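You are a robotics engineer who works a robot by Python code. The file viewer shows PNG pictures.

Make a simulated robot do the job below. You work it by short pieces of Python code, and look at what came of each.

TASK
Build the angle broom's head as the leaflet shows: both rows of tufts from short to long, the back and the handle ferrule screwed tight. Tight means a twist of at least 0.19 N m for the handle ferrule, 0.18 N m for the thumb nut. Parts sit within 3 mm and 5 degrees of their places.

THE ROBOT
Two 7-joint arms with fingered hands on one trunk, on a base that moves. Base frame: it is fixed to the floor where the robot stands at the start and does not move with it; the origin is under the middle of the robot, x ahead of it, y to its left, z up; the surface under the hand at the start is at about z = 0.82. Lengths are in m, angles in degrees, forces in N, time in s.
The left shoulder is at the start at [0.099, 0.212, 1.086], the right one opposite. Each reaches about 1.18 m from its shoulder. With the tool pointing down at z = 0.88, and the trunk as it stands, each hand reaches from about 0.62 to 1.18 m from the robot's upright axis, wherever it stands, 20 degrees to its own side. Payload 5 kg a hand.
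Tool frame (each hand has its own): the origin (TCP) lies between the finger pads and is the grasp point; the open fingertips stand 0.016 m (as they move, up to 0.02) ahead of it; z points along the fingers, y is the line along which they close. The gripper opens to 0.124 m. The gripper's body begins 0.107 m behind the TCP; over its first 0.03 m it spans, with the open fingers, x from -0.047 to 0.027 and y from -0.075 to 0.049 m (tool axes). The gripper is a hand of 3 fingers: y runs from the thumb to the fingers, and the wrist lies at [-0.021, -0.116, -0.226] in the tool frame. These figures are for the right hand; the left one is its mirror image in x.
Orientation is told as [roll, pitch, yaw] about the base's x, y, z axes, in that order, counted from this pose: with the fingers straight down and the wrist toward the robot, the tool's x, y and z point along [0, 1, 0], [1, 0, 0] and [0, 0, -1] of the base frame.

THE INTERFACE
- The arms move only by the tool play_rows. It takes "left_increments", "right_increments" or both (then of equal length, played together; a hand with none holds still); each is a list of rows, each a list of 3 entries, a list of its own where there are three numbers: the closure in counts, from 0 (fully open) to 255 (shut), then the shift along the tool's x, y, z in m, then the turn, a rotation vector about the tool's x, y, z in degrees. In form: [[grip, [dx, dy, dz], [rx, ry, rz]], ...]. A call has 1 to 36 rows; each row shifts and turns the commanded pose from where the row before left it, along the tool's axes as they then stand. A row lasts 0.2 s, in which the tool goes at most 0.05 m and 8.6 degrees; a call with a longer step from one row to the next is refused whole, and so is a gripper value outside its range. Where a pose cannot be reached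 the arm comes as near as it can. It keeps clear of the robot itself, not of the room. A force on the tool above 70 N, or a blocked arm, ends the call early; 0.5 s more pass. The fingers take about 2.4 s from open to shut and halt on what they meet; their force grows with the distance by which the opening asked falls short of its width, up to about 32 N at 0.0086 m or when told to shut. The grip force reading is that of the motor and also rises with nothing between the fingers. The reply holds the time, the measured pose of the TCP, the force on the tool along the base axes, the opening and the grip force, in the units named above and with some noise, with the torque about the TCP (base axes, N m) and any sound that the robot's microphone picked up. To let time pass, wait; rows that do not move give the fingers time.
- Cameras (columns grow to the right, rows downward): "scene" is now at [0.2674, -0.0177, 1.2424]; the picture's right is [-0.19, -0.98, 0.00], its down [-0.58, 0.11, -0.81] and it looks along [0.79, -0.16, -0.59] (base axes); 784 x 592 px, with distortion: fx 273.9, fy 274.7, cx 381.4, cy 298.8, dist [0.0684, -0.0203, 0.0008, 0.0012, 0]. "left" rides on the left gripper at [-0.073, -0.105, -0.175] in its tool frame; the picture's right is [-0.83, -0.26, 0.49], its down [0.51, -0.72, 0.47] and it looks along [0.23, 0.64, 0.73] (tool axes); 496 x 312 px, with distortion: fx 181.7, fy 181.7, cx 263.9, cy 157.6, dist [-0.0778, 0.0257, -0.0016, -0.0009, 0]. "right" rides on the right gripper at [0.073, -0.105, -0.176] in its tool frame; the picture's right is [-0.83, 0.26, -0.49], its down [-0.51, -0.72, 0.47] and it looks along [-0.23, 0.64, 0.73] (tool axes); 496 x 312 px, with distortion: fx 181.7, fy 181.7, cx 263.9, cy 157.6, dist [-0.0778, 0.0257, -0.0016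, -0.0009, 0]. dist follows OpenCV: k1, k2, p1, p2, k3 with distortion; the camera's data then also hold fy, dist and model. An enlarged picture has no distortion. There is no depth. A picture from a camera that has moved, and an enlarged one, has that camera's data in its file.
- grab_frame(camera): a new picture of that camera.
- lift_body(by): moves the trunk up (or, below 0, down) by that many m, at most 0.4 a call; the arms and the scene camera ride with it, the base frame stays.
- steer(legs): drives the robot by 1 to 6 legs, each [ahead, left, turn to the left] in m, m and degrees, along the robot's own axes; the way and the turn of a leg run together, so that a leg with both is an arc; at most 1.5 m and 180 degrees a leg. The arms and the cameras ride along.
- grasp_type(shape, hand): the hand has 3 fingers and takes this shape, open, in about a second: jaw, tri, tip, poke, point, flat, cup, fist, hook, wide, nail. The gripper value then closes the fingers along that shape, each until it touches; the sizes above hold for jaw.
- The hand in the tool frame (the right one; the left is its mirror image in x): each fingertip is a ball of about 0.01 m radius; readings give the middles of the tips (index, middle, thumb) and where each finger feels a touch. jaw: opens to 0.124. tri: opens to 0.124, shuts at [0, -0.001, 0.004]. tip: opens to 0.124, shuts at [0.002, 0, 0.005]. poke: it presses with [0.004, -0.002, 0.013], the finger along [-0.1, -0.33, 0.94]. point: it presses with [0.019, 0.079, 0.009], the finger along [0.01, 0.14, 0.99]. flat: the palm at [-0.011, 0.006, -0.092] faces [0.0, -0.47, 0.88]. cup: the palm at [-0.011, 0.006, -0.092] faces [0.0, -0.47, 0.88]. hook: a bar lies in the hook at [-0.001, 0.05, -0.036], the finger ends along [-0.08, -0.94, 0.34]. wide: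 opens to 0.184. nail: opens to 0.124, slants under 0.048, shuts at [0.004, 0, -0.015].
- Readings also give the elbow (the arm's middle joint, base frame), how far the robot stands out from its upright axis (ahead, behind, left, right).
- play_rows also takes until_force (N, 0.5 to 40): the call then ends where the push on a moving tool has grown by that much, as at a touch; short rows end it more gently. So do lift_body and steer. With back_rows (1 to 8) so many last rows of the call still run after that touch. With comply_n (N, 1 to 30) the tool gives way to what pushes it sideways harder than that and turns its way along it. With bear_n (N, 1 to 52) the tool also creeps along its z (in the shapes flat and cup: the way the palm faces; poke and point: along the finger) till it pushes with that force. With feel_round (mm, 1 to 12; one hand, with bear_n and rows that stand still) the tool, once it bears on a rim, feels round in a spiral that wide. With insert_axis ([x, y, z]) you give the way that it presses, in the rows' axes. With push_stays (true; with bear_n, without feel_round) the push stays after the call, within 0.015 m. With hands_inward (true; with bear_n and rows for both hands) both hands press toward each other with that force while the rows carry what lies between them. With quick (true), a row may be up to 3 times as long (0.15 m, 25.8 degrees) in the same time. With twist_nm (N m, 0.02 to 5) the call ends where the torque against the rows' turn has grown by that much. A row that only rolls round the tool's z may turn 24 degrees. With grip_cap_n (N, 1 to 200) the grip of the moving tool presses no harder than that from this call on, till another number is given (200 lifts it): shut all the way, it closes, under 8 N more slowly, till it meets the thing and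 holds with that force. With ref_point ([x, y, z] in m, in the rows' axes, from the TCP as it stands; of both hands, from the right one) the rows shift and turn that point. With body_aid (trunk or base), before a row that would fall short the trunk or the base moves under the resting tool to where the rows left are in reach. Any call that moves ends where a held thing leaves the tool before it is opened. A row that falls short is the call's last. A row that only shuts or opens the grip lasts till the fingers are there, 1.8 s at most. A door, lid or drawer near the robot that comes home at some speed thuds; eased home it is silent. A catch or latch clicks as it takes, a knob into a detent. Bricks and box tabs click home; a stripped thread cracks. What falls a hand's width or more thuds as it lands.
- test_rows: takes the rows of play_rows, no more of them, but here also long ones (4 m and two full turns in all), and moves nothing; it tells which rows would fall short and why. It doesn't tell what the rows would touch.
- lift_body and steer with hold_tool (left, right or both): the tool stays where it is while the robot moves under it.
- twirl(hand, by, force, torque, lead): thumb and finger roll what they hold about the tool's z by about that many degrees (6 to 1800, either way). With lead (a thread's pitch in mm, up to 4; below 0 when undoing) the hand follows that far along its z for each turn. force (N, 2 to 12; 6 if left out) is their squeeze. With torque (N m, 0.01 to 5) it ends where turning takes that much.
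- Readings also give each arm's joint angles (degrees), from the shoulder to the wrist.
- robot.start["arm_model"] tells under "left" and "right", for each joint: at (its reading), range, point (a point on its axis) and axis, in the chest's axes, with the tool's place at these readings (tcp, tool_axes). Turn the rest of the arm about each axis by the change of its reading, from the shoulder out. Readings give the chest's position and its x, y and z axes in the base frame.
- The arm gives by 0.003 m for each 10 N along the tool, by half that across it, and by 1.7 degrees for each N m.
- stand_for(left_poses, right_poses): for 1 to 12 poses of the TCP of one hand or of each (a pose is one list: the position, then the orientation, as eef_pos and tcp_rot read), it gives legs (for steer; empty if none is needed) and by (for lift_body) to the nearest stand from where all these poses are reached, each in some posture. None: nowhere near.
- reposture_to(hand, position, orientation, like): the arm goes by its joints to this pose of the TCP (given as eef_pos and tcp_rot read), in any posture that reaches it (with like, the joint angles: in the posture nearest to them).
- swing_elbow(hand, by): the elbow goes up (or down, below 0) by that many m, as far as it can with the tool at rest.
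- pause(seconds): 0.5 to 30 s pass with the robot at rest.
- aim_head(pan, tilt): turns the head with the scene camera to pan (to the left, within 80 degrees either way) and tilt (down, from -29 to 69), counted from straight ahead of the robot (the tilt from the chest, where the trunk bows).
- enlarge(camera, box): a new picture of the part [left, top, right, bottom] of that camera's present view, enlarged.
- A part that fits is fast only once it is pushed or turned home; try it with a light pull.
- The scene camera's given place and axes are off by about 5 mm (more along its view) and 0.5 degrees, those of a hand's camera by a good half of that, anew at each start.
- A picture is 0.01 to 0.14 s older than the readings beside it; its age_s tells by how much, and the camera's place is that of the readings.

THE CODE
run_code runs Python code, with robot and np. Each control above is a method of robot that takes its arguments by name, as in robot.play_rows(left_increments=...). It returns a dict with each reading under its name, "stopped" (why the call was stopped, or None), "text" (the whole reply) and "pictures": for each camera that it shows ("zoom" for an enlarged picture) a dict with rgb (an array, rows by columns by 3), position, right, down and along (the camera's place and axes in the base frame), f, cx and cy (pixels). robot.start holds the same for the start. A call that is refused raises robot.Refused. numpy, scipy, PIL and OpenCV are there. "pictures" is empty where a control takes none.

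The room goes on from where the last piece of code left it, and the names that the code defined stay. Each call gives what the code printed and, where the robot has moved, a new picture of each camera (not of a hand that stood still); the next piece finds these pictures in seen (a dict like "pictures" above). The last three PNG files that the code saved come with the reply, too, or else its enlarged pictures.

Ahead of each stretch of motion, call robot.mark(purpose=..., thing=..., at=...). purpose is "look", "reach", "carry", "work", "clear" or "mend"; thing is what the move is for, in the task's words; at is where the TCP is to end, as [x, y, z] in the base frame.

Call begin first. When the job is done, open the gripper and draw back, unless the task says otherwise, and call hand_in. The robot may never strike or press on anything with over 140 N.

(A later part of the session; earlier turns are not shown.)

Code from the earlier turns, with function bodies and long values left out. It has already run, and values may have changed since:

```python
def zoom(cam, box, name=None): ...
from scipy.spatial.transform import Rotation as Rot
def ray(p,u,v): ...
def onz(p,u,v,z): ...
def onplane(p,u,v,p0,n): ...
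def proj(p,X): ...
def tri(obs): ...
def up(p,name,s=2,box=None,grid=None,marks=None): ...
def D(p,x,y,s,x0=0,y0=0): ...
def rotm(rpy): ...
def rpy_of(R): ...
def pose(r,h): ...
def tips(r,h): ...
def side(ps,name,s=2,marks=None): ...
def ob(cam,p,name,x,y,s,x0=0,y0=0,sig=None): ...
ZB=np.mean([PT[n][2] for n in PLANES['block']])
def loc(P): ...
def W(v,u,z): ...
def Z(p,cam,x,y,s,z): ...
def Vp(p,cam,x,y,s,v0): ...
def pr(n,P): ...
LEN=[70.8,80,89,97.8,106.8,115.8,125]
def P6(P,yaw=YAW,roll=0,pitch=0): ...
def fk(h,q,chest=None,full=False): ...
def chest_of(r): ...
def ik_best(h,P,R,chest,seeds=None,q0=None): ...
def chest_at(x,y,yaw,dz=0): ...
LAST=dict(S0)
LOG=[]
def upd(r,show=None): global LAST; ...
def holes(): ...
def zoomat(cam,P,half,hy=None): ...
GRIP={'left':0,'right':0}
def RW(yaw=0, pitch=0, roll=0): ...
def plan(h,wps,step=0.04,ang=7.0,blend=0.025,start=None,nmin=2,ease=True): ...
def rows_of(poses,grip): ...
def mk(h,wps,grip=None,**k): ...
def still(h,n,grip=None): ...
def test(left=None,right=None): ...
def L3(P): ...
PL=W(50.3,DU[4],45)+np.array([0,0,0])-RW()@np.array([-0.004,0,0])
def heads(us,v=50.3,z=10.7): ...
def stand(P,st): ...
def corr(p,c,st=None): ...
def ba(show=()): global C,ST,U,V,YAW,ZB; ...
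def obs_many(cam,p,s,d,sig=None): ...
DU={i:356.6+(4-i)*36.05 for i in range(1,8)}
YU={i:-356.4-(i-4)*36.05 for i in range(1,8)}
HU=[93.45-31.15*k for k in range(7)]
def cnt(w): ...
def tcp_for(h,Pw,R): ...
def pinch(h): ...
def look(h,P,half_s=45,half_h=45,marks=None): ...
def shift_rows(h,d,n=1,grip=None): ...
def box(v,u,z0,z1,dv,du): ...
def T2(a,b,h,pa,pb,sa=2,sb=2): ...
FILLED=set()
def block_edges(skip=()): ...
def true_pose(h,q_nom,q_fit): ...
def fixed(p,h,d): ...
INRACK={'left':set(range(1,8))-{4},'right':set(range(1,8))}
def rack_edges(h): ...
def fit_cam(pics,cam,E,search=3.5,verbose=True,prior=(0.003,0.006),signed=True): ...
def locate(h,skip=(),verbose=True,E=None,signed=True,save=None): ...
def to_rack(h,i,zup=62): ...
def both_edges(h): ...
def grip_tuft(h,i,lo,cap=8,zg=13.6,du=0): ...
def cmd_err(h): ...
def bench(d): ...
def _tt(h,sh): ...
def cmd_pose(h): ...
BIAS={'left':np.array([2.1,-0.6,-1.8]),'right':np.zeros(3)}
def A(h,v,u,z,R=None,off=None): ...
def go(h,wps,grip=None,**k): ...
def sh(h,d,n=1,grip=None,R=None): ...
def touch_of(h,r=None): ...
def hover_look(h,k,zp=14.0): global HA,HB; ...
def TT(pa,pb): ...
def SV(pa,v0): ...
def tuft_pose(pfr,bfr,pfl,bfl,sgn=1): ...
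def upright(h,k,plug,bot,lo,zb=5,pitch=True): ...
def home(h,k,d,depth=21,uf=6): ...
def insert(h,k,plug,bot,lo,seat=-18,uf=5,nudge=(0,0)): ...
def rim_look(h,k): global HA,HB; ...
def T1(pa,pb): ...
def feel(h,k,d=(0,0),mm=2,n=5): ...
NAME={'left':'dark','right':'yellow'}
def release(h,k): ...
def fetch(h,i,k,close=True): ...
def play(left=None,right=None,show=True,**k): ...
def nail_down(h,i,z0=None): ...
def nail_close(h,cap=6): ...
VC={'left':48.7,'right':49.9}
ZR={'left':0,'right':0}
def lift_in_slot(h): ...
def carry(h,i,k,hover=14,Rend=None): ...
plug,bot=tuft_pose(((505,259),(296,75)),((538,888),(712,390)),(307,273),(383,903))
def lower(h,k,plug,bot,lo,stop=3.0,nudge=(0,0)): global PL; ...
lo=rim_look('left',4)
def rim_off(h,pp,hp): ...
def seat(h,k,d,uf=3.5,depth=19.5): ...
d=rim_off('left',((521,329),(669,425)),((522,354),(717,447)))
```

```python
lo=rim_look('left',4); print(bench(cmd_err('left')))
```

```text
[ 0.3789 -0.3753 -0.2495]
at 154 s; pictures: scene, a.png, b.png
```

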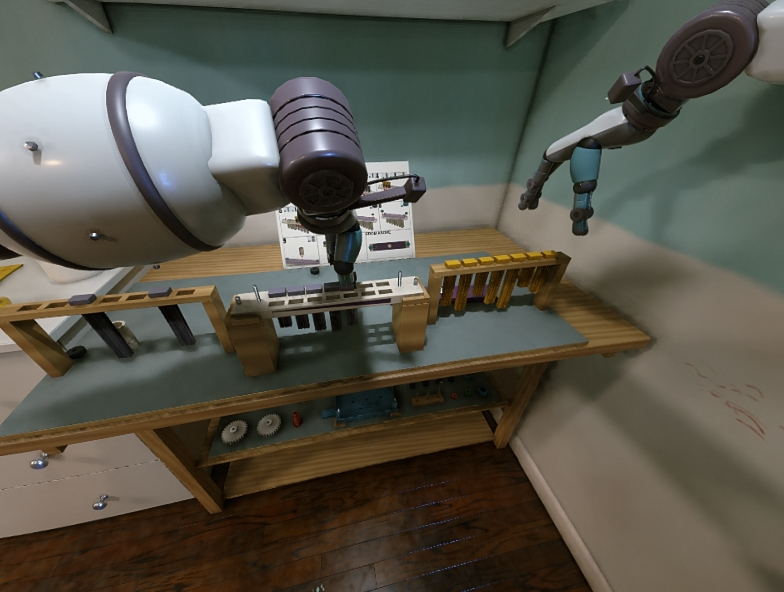

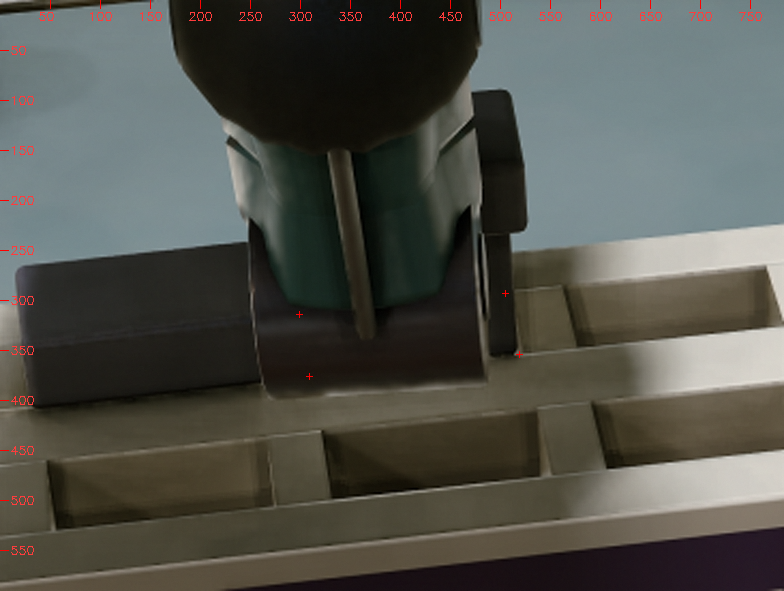

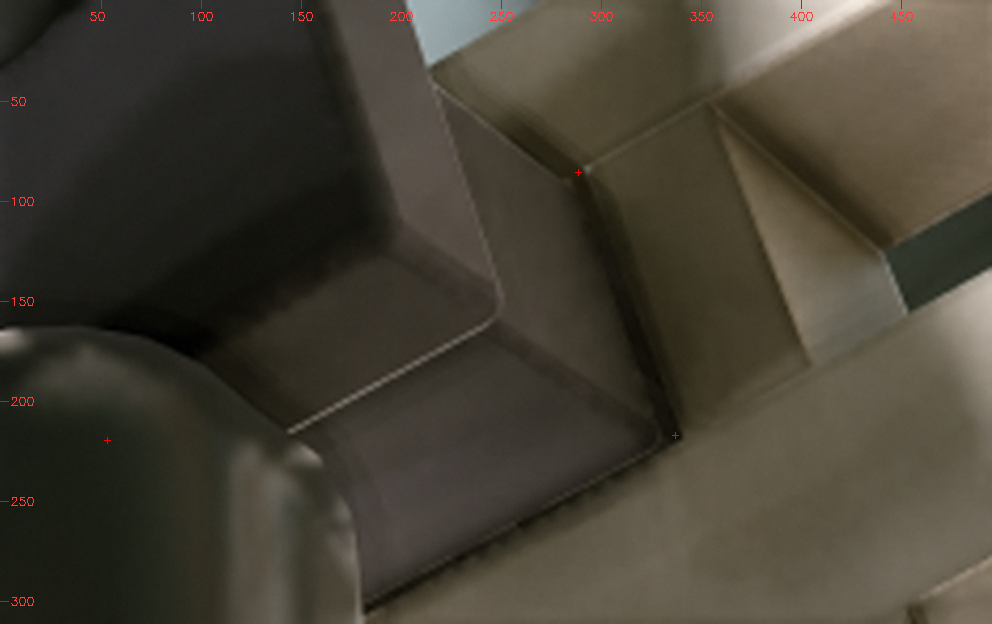

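```python
def bear_in(h,k,d,n=2.5,rest=8):
    Pc,Rc=cmd_pose(h)
    robot.mark(purpose='work',thing=NAME[h]+' tuft %d'%(k+1),at=L3(Pc-[0,0,.018]))
    play(sh(h,(d[0],d[1],0),3,R=Rc)+still(h,rest),bear_n=n)
bear_in('left',4,(0.6,-0.5))
a,b=look('left',W(12.6,HU[4],10),30,30)
```

```text
left loc [ 13.2 -24.    2.8] rpy [ 0.4 -1.3 -0. ] F [0.6, -0.7, -0.1] M [-0.02, 0.0, 0.01] w 0.0134 gf 5.6 t 156.7
  > left_mean force: [-0.01, 0.08, -0.09]
  > left_touch: [[-0.0037, 0.0082, -0.0142], -, [-0.0032, -0.0086, -0.0156]]
at 157 s; pictures: scene, left, a.png, b.png
```

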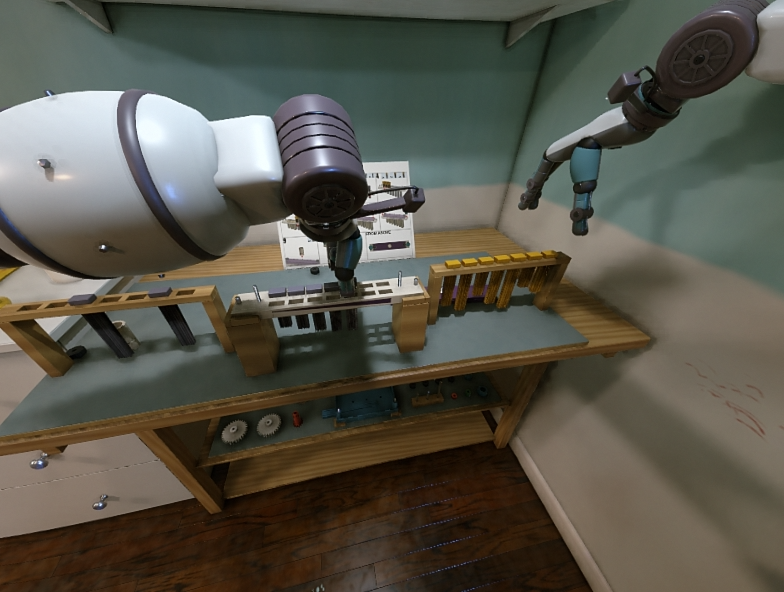

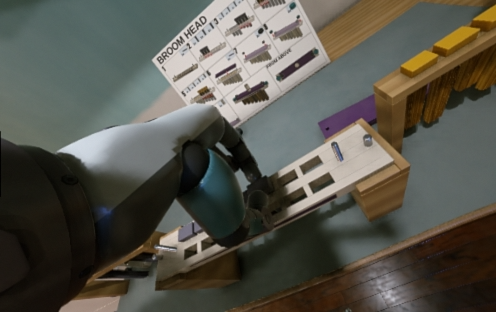

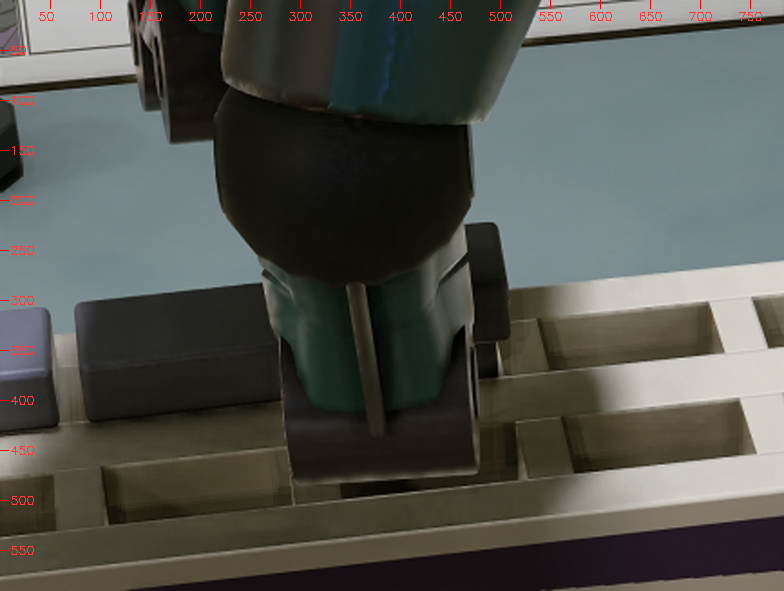

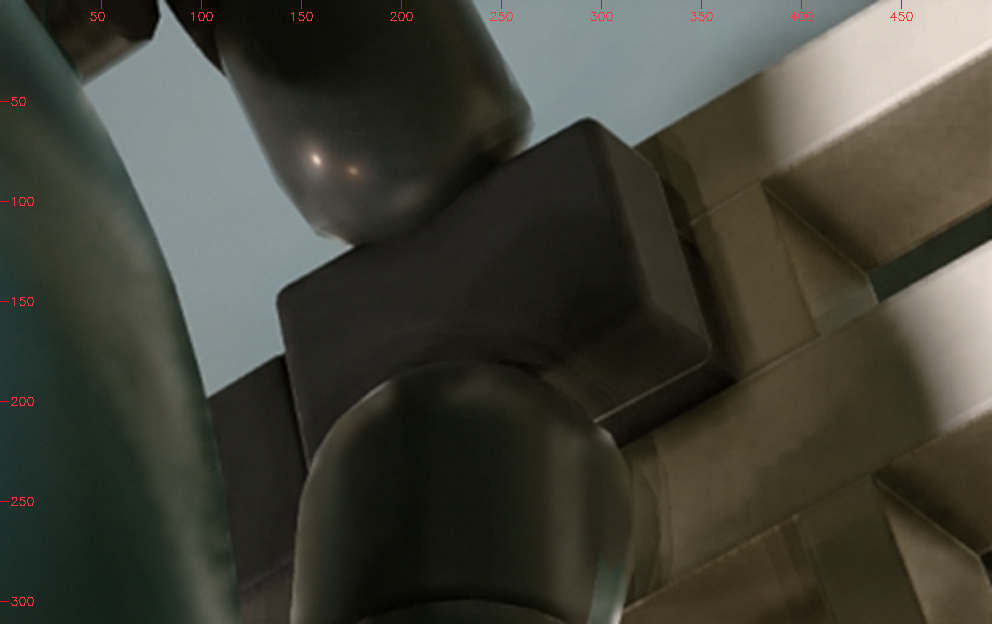

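```python
def release(h,k,down=0):
    FILLED.add(('F' if h=='left' else 'N',k)); Pc,Rc=cmd_pose(h)
    robot.mark(purpose='clear',thing=NAME[h]+' tuft %d'%(k+1),at=L3(Pc))
    play((sh(h,(0,0,-down),2,R=Rc) if down>0.5 else [])+still(h,2,cnt(22)),show=False)
def fetch(h,i,k):
    us=DU if h=='left' else YU; s=1 if h=='left' else -1
    T=W(VC[h],us[i]+s*4.1-BIAS[h][1],2.0+ZR[h])
    Pc,Rc=cmd_pose(h); P1=Pc.copy(); P1[2]=max(Pc[2],ZB+0.052); P2=T.copy(); P2[2]=ZB+0.052
    robot.mark(purpose='reach',thing=NAME[h]+' tuft %d'%(k+1),at=L3(T-[0,0,.006]))
    pl=plan(h,[(P1,Rc),(P2,RW()),(T+[0,0,.012],None)],start=(Pc,Rc),step=0.035,blend=0.018)
    play(rows_of(pl,cnt(21)),show=False)
    play(sh(h,(0,0,-12),3)+sh(h,(0,0,-9),5),until_force=2.0)
    z=loc(pose(LAST,h)[0])[2]-ZR[h]
    if not -6.5<z<-1.5: print('unexpected height'); return False
    nail_close(h)
    t=LOG[-1].get(h+'_touch')
    if not(t and t[0] and t[2] and 0.0115<LAST[h+'_grip_width']<0.016): print('grip?'); return False
    robot.mark(purpose='carry',thing=NAME[h]+' tuft %d'%(k+1),at=L3(A(h,12.55*s,HU[k],10)))
    lift_in_slot(h)
    t=LOG[-1].get(h+'_touch')
    if not(t and t[0] and t[2] and 0.0115<LAST[h+'_grip_width']<0.016): print('grip??'); return False
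    carry(h,i,k); return True
release('left',4,5.5)
if fetch('left',6,5): lo=hover_look('left',5,9.5)
```

```text
> left_mean force: [0.08, 0.03, -0.05]
left loc [ 48.1 289.3  -3.3] rpy [ 0.  -0.1 -0. ] F [1.3, 0.4, 1.5] M [-0.04, -0.03, 0.0] w 0.0215 gf 0.0 t 164.0
STOPPED: stopped in row 8 (left hand): the force on the tool changed by as much as was asked; the commanded pose now lies on the row's line, as far along as the tool got
  > left_touch: [[-0.01, 0.0149, -0.0046], -, -]
left loc [ 47.9 288.6  -3.8] rpy [ 0.  -0.1 -0. ] F [2.6, -0.1, 3.0] M [-0.03, -0.02, 0.01] w 0.0135 gf 5.9 t 166.0
  > left_mean force: [3.36, 0.05, 2.81]
  > left_touch: [[-0.0066, 0.0094, -0.0108], -, [-0.0031, -0.0093, -0.0154]]
[[-0.0058, 0.0165, -0.015], [0.0131, -0.0029, -0.0708], [-0.0033, -0.0177, -0.017]]
left loc [ 48.3 288.4  28.4] rpy [ 0.  -0.1 -0.1] F [-0.3, 0.0, 0.2] M [0.02, 0.03, 0.01] w 0.012 gf 6.1 t 167.4
  > left_touch: [[-0.0038, 0.0081, -0.0124], -, [-0.0037, -0.0093, -0.0137]]
[[-0.0063, 0.0149, -0.0137], [0.0131, -0.0029, -0.0708], [-0.0033, -0.0177, -0.017]]
left loc [  9.  -58.6 124.7] rpy [ 0.  -0.1 -0. ] F [0.0, 0.5, 0.4] M [0.0, 0.02, 0.01] w 0.0119 gf 5.9 t 172.3
  > left_touch: [[-0.0038, 0.0082, -0.0122], -, [-0.0023, -0.0096, -0.0144]]
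fit left n 213 med 0.27 [ 0.7 -4.6  3.2] [-0.63  0.26  0.1 ]
true TCP [ 11.9 -60.3 123. ] [0.  0.6 0.1] pinch [ 10.7 -65.1 138.4] err [ 2.9 -1.8 -1.7]
cmd-meas [1.3 0.8 1.2] bottom z 13.1
at 172 s; pictures: scene, left, a.png, b.png
```

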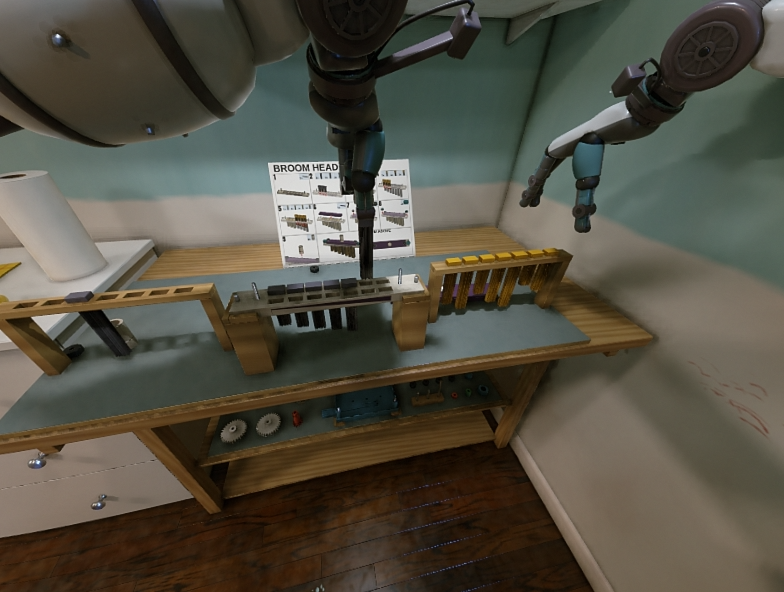

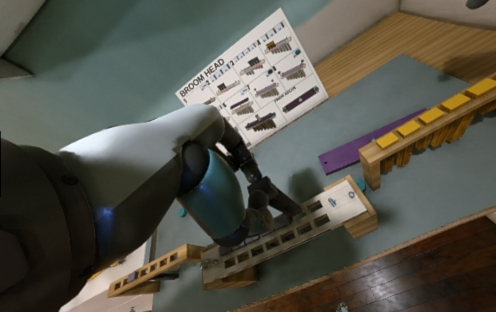

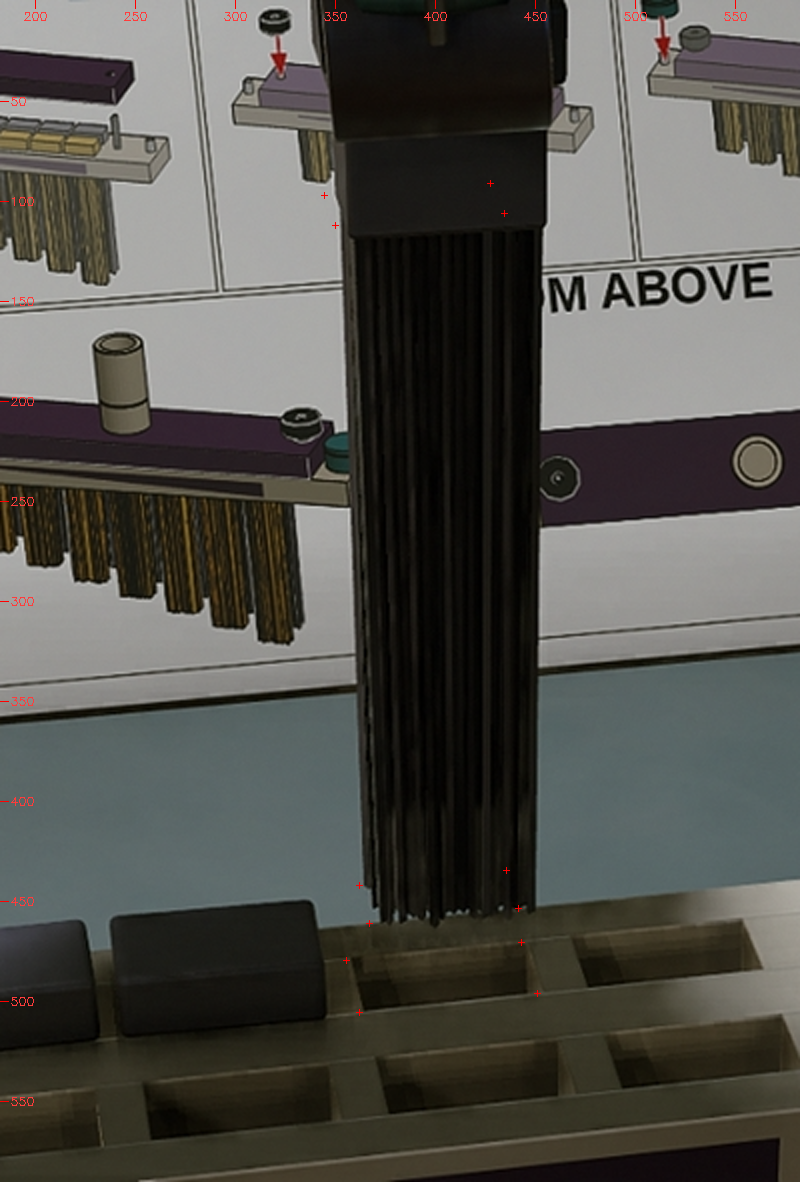

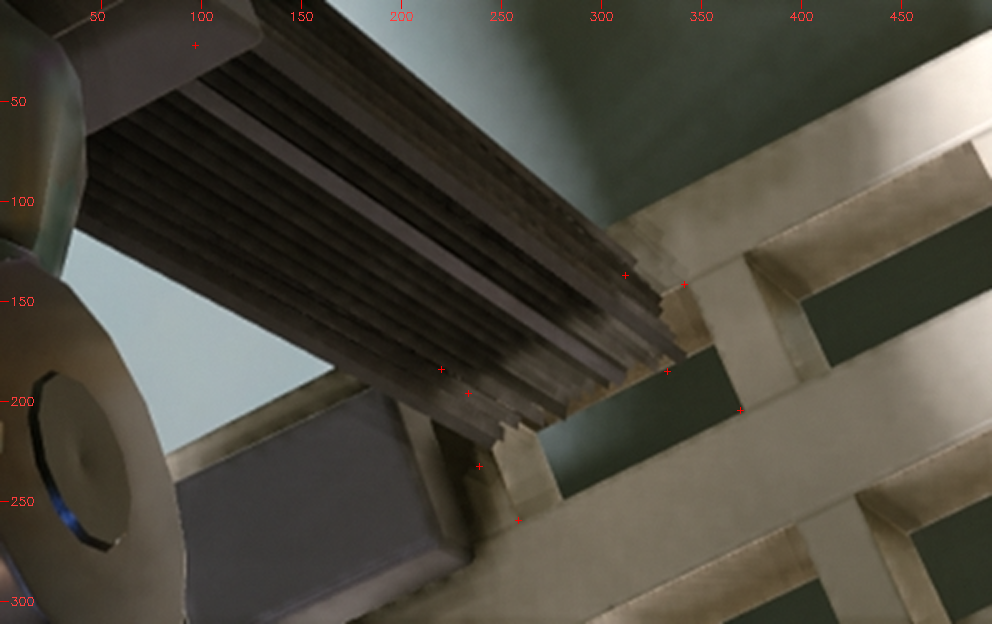

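```python
VC['left']=49.9
plug,bot=tuft_pose(((547,226),(263,40)),((536,912),(685,358)),(350,238),(382,923))
ok=lower('left',5,plug,bot,lo,stop=3,nudge=(0.3,-0.2))
lo=rim_look('left',5)
```

```text
plug [ 11.9  -65.45 109.75] bot [ 13.   -64.35  12.15] err 0.4 0.8 roll 0.6 pitch 0.6 w 23.5 20.7
  > left_touch: [[-0.0037, 0.008, -0.0125], -, [-0.0033, -0.0087, -0.014]]
left loc [  8.6 -54.1  17.7] rpy [-0.8  0.6  0.1] F [0.9, -1.4, 0.0] M [-0.03, -0.02, -0.02] w 0.0119 gf 6.1 t 176.1
  > left_touch: [[-0.0031, 0.0078, -0.0104], -, [-0.0034, -0.0103, -0.0141]]
cmd-meas [ 1.3 -1.5  0.2]
at 176 s; pictures: scene, left, a.png, b.png
```

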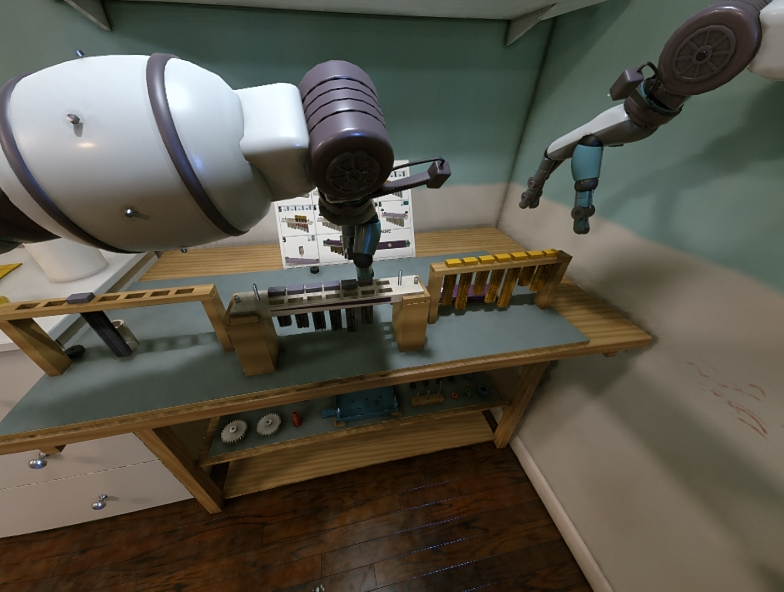

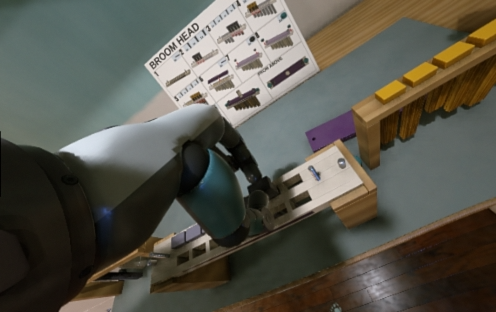

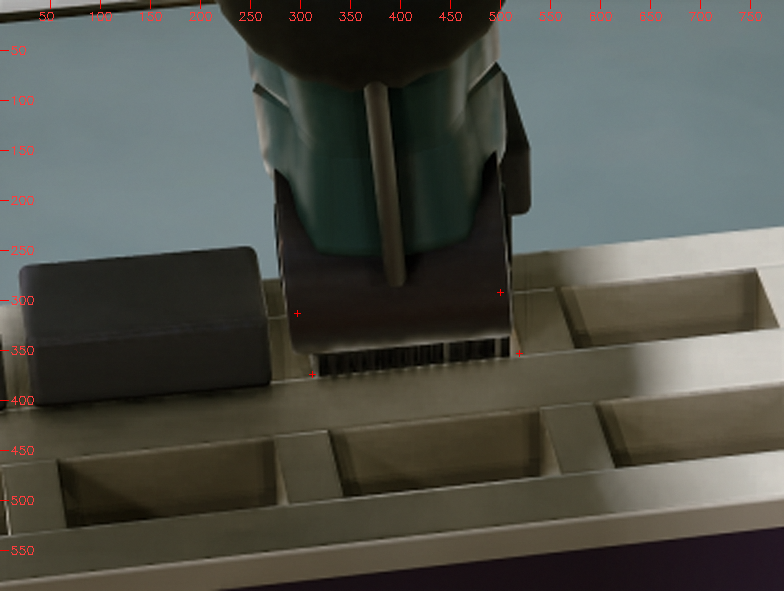

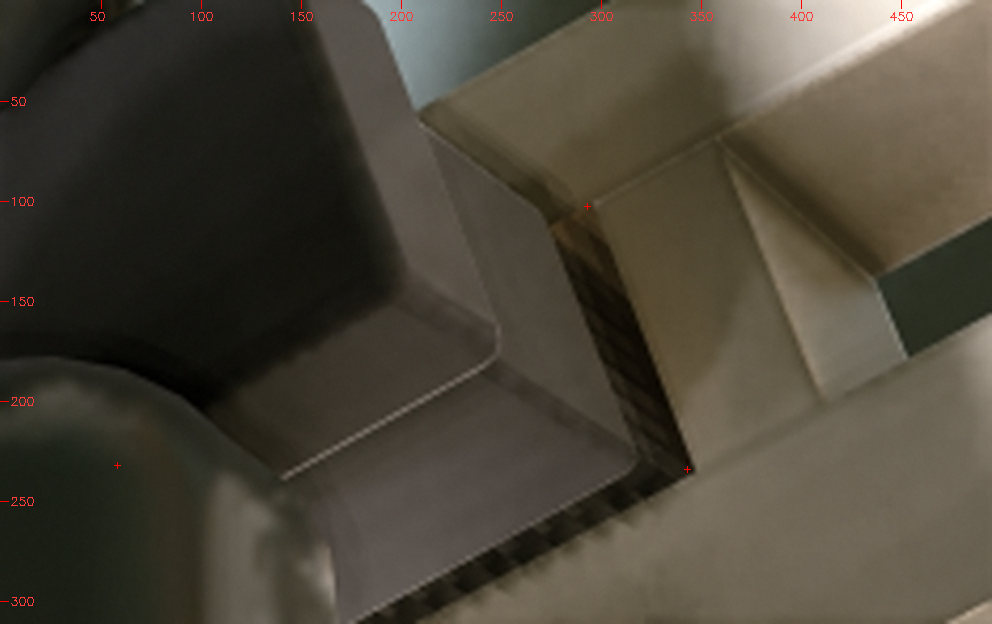

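```python
def rim_off2(h,pp,hp,z):
    s=1 if h=='left' else -1
    a=loc(onz(HB,*D(HB,*pp,2)[1:],ZB+z*1e-3)); b=loc(onz(HB,*D(HB,*hp,2)[1:],ZB)); d=a-b-np.array([0.6,0.5*s,0]); print('plug offset',np.round(d,1)); return d
d=rim_off2('left',(639,464),(696,471),3.4)
def enter(h,k,d,n=2.5):
    Pc,Rc=cmd_pose(h); ce=bench(cmd_err(h)); c=-d[:2]-0.5*ce[:2]; z0=loc(pose(LAST,h)[0])[2]; print('corr',np.round(c,1),'cmd-meas',np.round(ce,1))
    robot.mark(purpose='work',thing=NAME[h]+' tuft %d'%(k+1),at=L3(Pc-[0,0,.021]))
    play(sh(h,(c[0],c[1],0),2,R=Rc)+still(h,7),bear_n=n)
    sunk=z0-loc(pose(LAST,h)[0])[2]-d[2]; print('plug in by',round(sunk,1)); return sunk
sunk=enter('left',5,d)
lo=rim_look('left',5)
```

```text
plug offset [-0.9  0.7  3.4]
corr [0.2 0. ] cmd-meas [ 1.3 -1.5  0.2]
left loc [  9.5 -53.8  14.5] rpy [-0.8  0.5 -0. ] F [2.0, -0.9, 2.5] M [0.01, -0.01, 0.03] w 0.0119 gf 6.1 t 178.1
  > left_mean force: [1.3, -0.46, 2.06]
  > left_touch: [[-0.0033, 0.0079, -0.0112], -, [-0.0032, -0.0092, -0.0156]]
plug in by -0.2
at 178 s; pictures: scene, left, a.png, b.png
```

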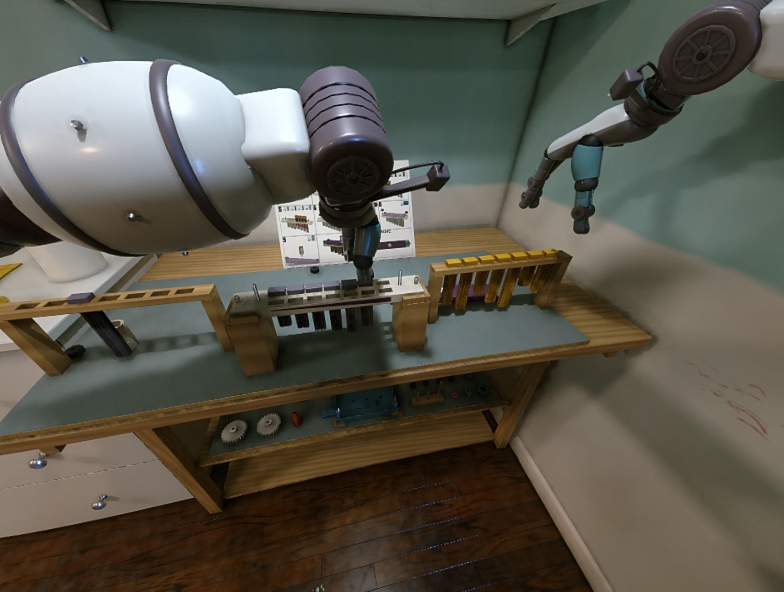

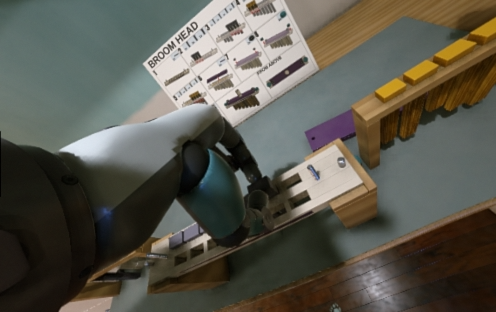

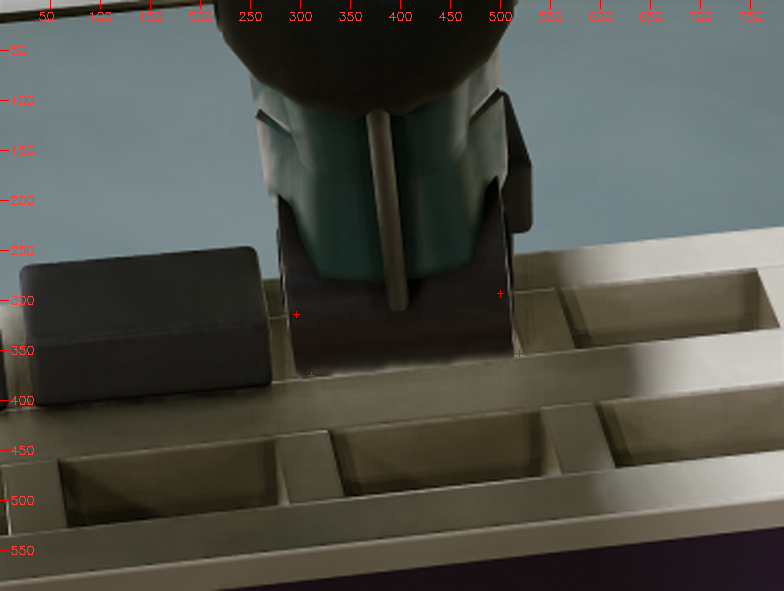

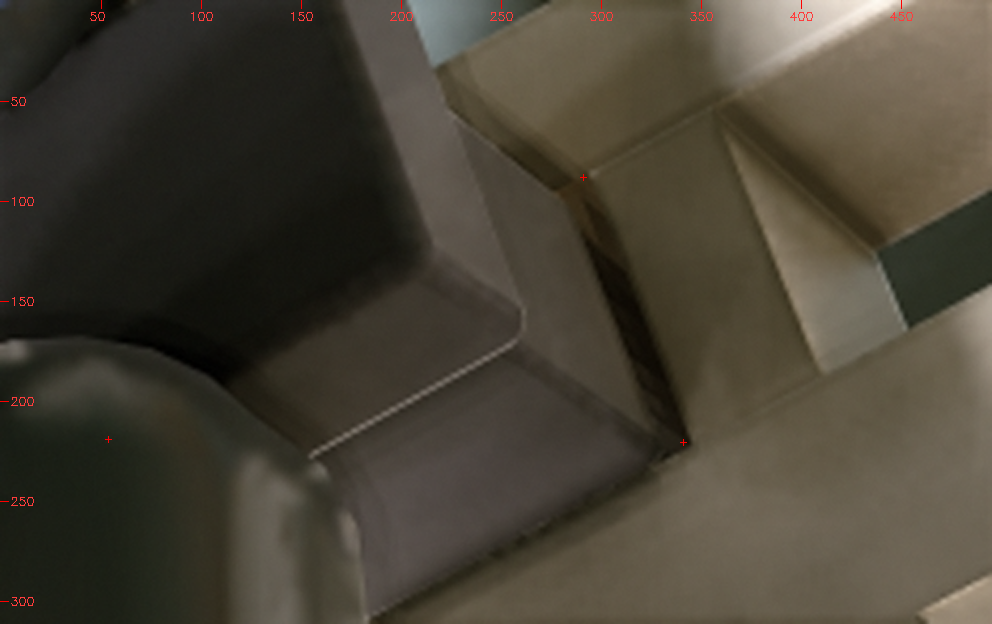

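```python
bear_in('left',5,(1.2,-1.4),rest=6)
lo=rim_look('left',5)
```

```text
left loc [ 11.4 -57.   15.1] rpy [-0.9  0.6 -0. ] F [0.0, 1.3, 2.0] M [-0.02, 0.01, 0.0] w 0.0122 gf 6.3 t 180.1
  > left_mean force: [0.57, 0.71, 2.12]
  > left_touch: [[-0.0039, 0.0082, -0.012], -, [-0.0034, -0.0088, -0.0155]]
at 180 s; pictures: scene, a.png, b.png
```

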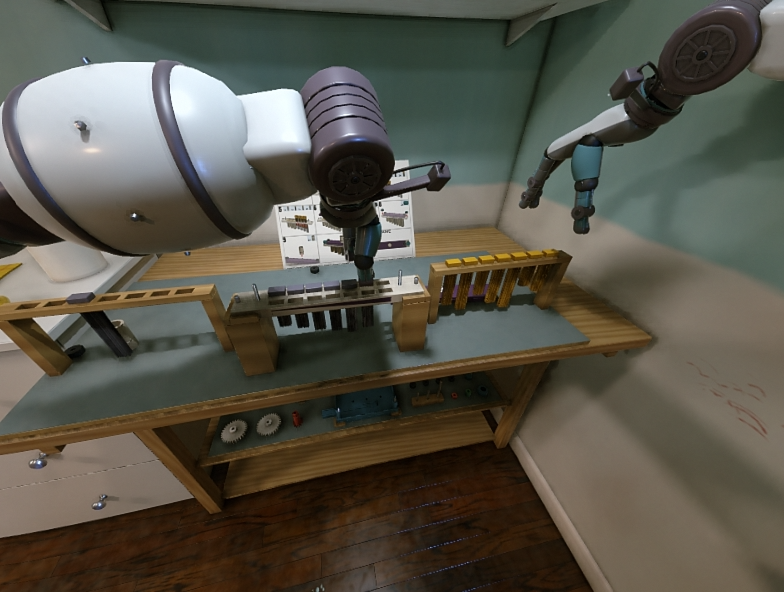

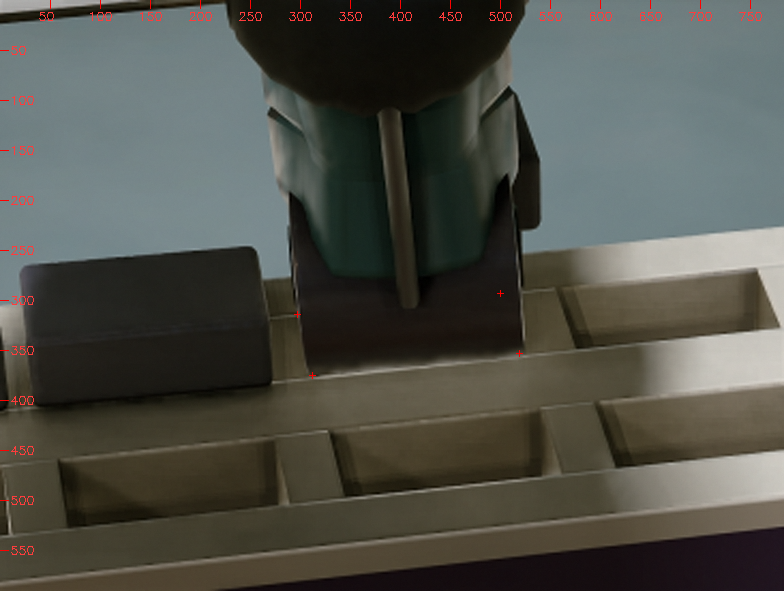

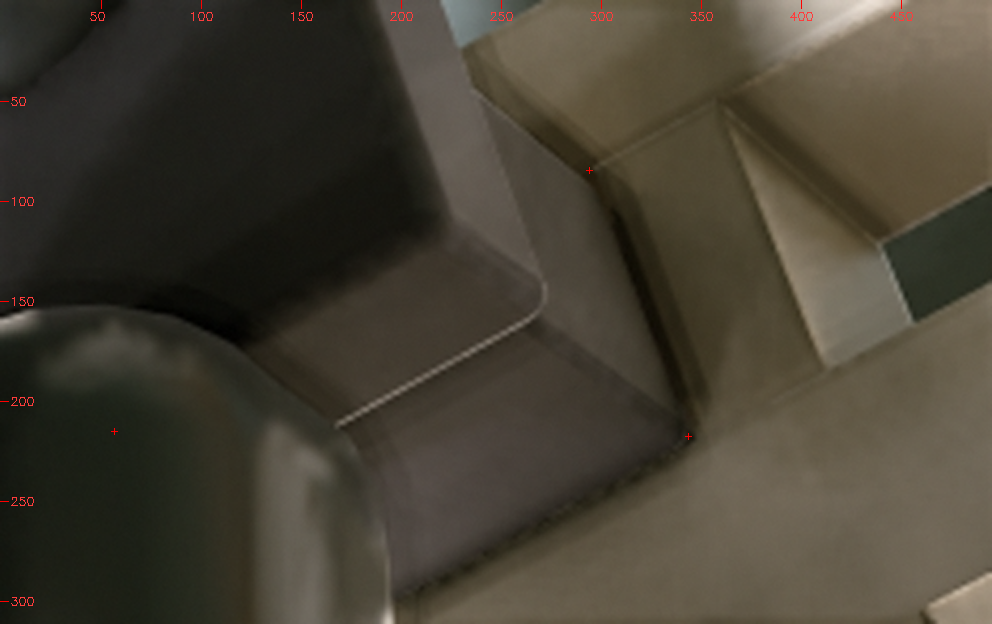

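```python
def wiggle(h,k,c=(0,0),rad=1.3,n=2.0,N=8):
    Pc,Rc=cmd_pose(h); c=np.array(c,float); z0=loc(pose(LAST,h)[0])[2]
    a0=np.arctan2(c[1],c[0]) if np.any(c) else 0
    pts=[np.zeros(2)]+[c+rad*(1-0.3*j/N)*np.array([np.cos(a0+j*2*np.pi/N),np.sin(a0+j*2*np.pi/N)]) for j in range(N)]+[c]
    rows=sum([sh(h,(*(pts[j+1]-pts[j]),0),1,R=Rc) for j in range(len(pts)-1)],[])
    robot.mark(purpose='work',thing=NAME[h]+' tuft %d'%(k+1),at=L3(Pc-[0,0,.018]))
    play(rows+still(h,2),bear_n=n); s=z0-loc(pose(LAST,h)[0])[2]; print('sank',round(s,1)); return s
s=wiggle('left',5,(0.4,0.6))
lo=rim_look('left',5)
```

```text
left loc [ 10.8 -56.2   6.8] rpy [-0.8  0.6 -0. ] F [-1.0, 0.6, 0.6] M [-0.01, 0.03, 0.01] w 0.0106 gf 6.1 t 182.7
  > left_mean force: [0.13, -0.39, 0.17]
  > left_touch: [[-0.0029, 0.0063, -0.0109], -, [-0.0019, -0.0093, -0.0126]]
sank 8.3
at 183 s; pictures: scene, left, a.png, b.png
```

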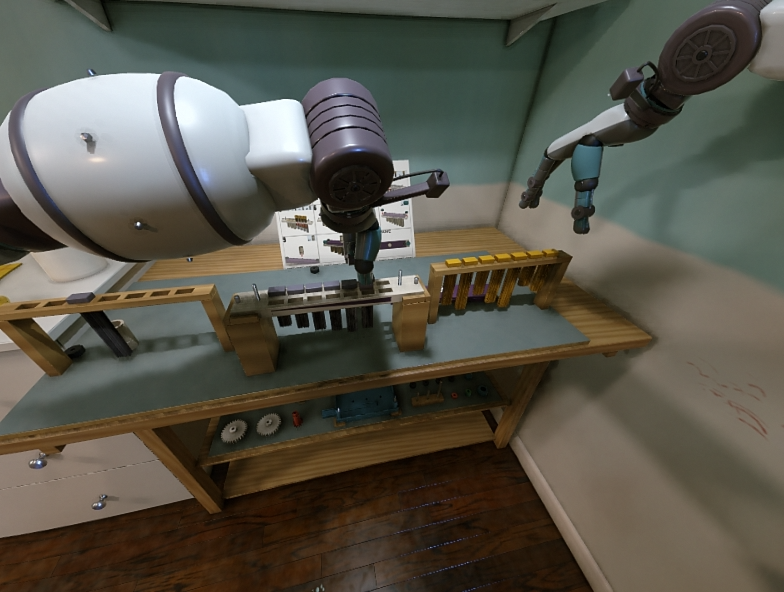

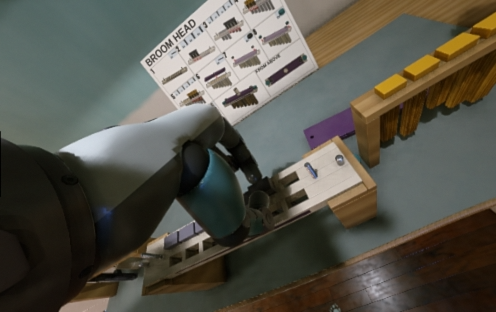

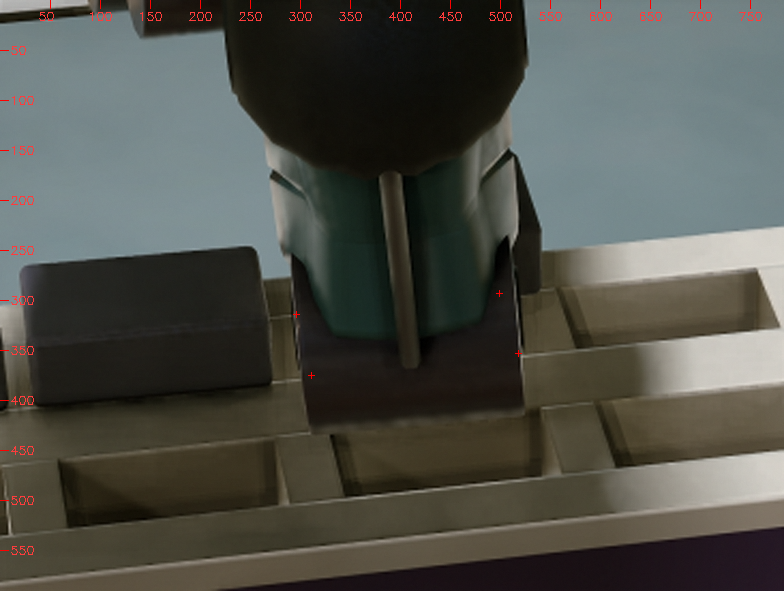

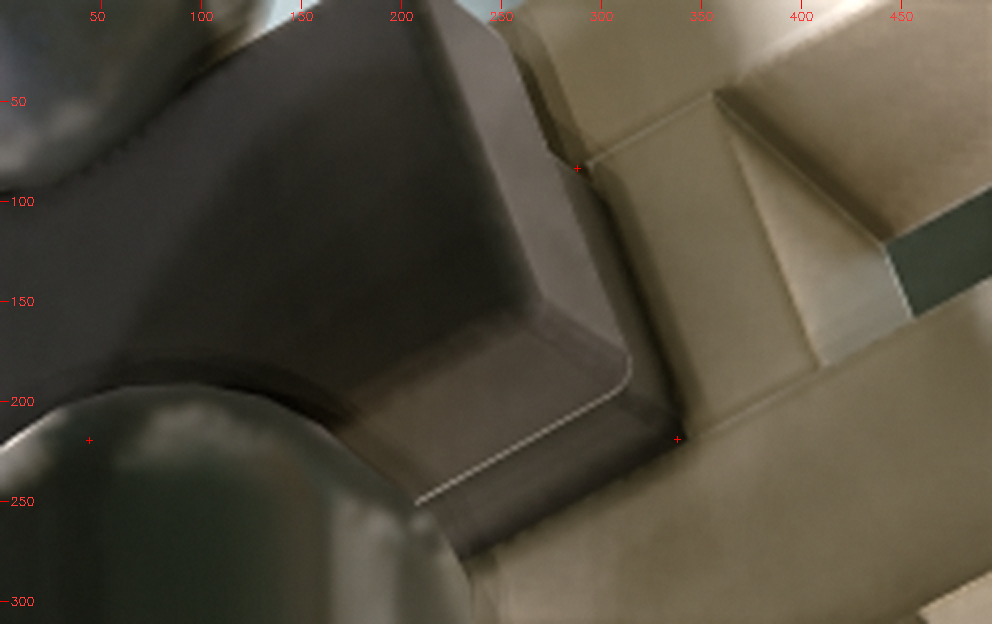

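```python
release('left',5,8.5)
if fetch('left',3,6): lo=hover_look('left',6,9.5)
```

```text
> left_mean force: [-0.04, -0.08, 0.04]
left loc [ 49.4 397.5  -3.1] rpy [0.  0.1 0.1] F [0.2, -0.7, 1.3] M [0.0, -0.01, 0.0] w 0.0218 gf 0.1 t 190.4
STOPPED: stopped in row 8 (left hand): the force on the tool changed by as much as was asked; the commanded pose now lies on the row's line, as far along as the tool got
  > left_touch: [[-0.01, 0.0147, -0.0041], -, -]
left loc [ 49.  398.4  -3.1] rpy [-0.1  0.1  0.1] F [0.4, 0.8, 2.9] M [-0.06, -0.05, 0.05] w 0.0119 gf 5.9 t 192.4
  > left_mean force: [0.89, 0.05, 3.37]
  > left_touch: [[-0.007, 0.0077, -0.011], -, [-0.0026, -0.0103, -0.0146]]
[[-0.0059, 0.0154, -0.0138], [0.0126, -0.0031, -0.0715], [-0.0032, -0.0177, -0.0172]]
left loc [ 51.5 397.3  24.9] rpy [0.  0.2 0.1] F [-1.3, 0.3, -0.5] M [0.02, -0.02, 0.0] w 0.0116 gf 5.8 t 193.9
  > left_touch: [[-0.0052, 0.0068, -0.0144], -, [-0.003, -0.0101, -0.014]]
[[-0.0059, 0.0154, -0.0138], [0.0126, -0.0031, -0.0715], [-0.0032, -0.0177, -0.0172]]
left loc [ 12.2 -90.  134.1] rpy [ 0.1 -0.2 -0. ] F [-1.0, 0.2, -0.2] M [0.02, 0.01, 0.02] w 0.0105 gf 6.1 t 199.8
  > left_touch: [[-0.0039, 0.007, -0.0125], -, [-0.0024, -0.0102, -0.0141]]
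fit left n 149 med 0.28 [ 2.1 -3.5  4. ] [-0.5  -0.02  0.07]
true TCP [ 15.1 -91.6 131.2] [0.3 0.2 0.2] pinch [ 13.1 -96.7 146.2] err [ 2.9 -1.6 -2.9]
cmd-meas [-0.2  1.5  0.4] bottom z 11.7
at 200 s; pictures: scene, left, a.png, b.png
```

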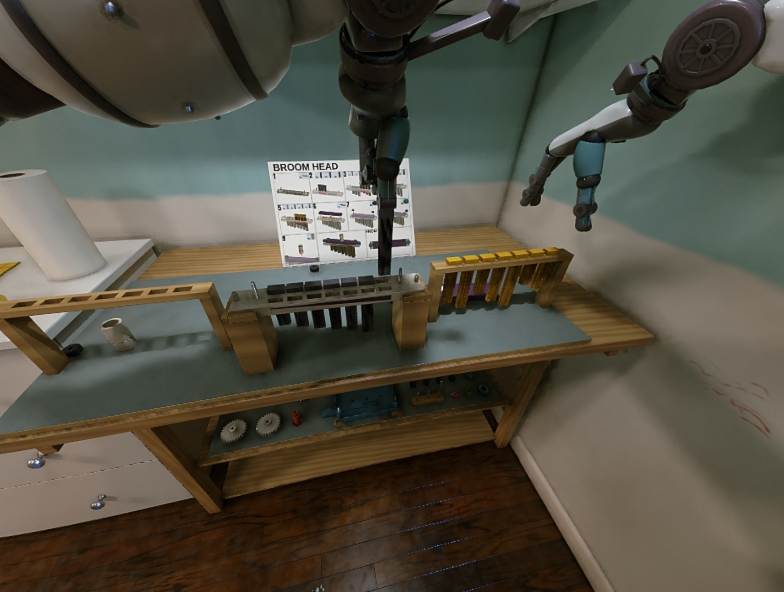

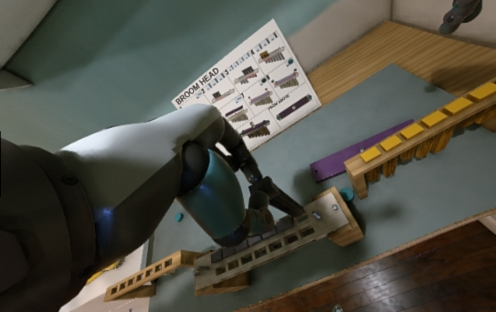

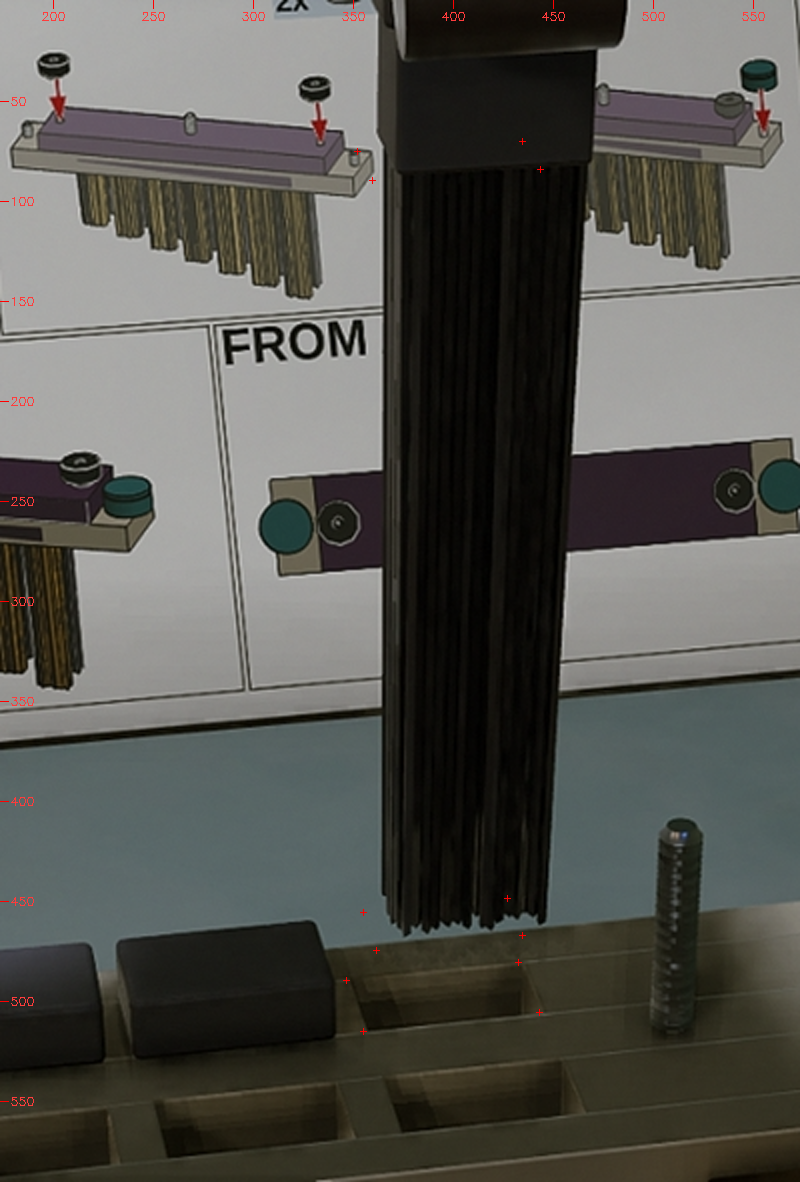

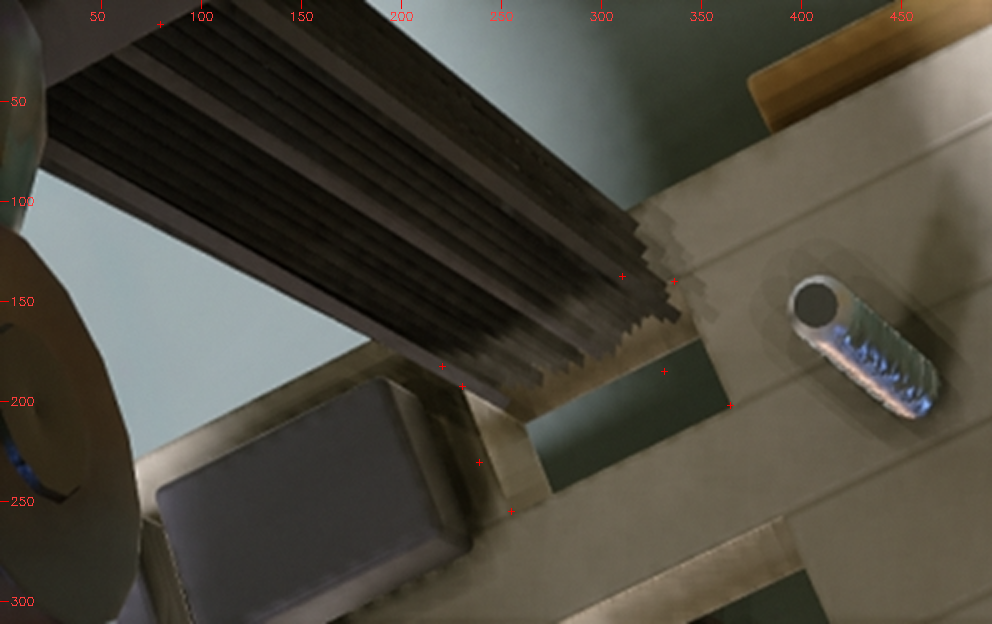

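```python
def scene_fit(h,k):
    row='F' if h=='left' else 'N'
    sa=zoomat('scene',W(0,np.clip(HU[k],-50,50),0),66)
    E=[e for e in block_edges([(row,k)])]
    d,_=fit_cam([sa],'scene',E,search=1.5,prior=(0.001,0.0003),verbose=False); return d
def hover_look(h,k,zp=9.5):
    global HA,HB
    row='F' if h=='left' else 'N'; vh=12.55 if h=='left' else -12.55
    lo=locate(h,E=block_edges([(row,k)])+rack_edges(h),signed=False); pv=lo['pinch']; zb=pv[2]-zp-LEN[k]
    ds=scene_fit(h,k); print('scene fit',np.round(ds[:3]*1e3,1),'bottom z',round(zb,1))
    M=np.vstack([box(vh,HU[k],zb,zb+LEN[k]-18,5.0,10.2),box(vh,HU[k],0,0,6.7,12.35)])
    a=zoomat('scene',W(vh,HU[k],(zb+LEN[k])*.45),36,45); b=zoomat(h,W(vh,HU[k],zb+LEN[k]*0.5-3),31)
    HA=fixed(a,'scene',ds); HB=fixed(b,h,lo['d'])
    u,v=proj(HA,W(vh,HU[k],0))[0]; x0=int(np.clip(u-150,0,784-300))
    up(HA,'a.png',2,box=(x0,0,x0+300,591),grid=50,marks=proj(HA,M)); up(HB,'b.png',2,grid=50,marks=proj(HB,M)); HA['x0']=x0
    return lo
lo=hover_look('left',6)
```

```text
fit left n 145 med 0.29 [ 2.2 -3.2  3.8] [-0.45 -0.05  0.03]
true TCP [ 14.9 -91.6 131.3] [0.3 0.2 0.2] pinch [ 12.9 -96.7 146.3] err [ 2.8 -1.6 -2.8]
scene fit [-0.4 -0.5 -0.4] bottom z 11.8
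at 200 s; pictures: a.png, b.png
```

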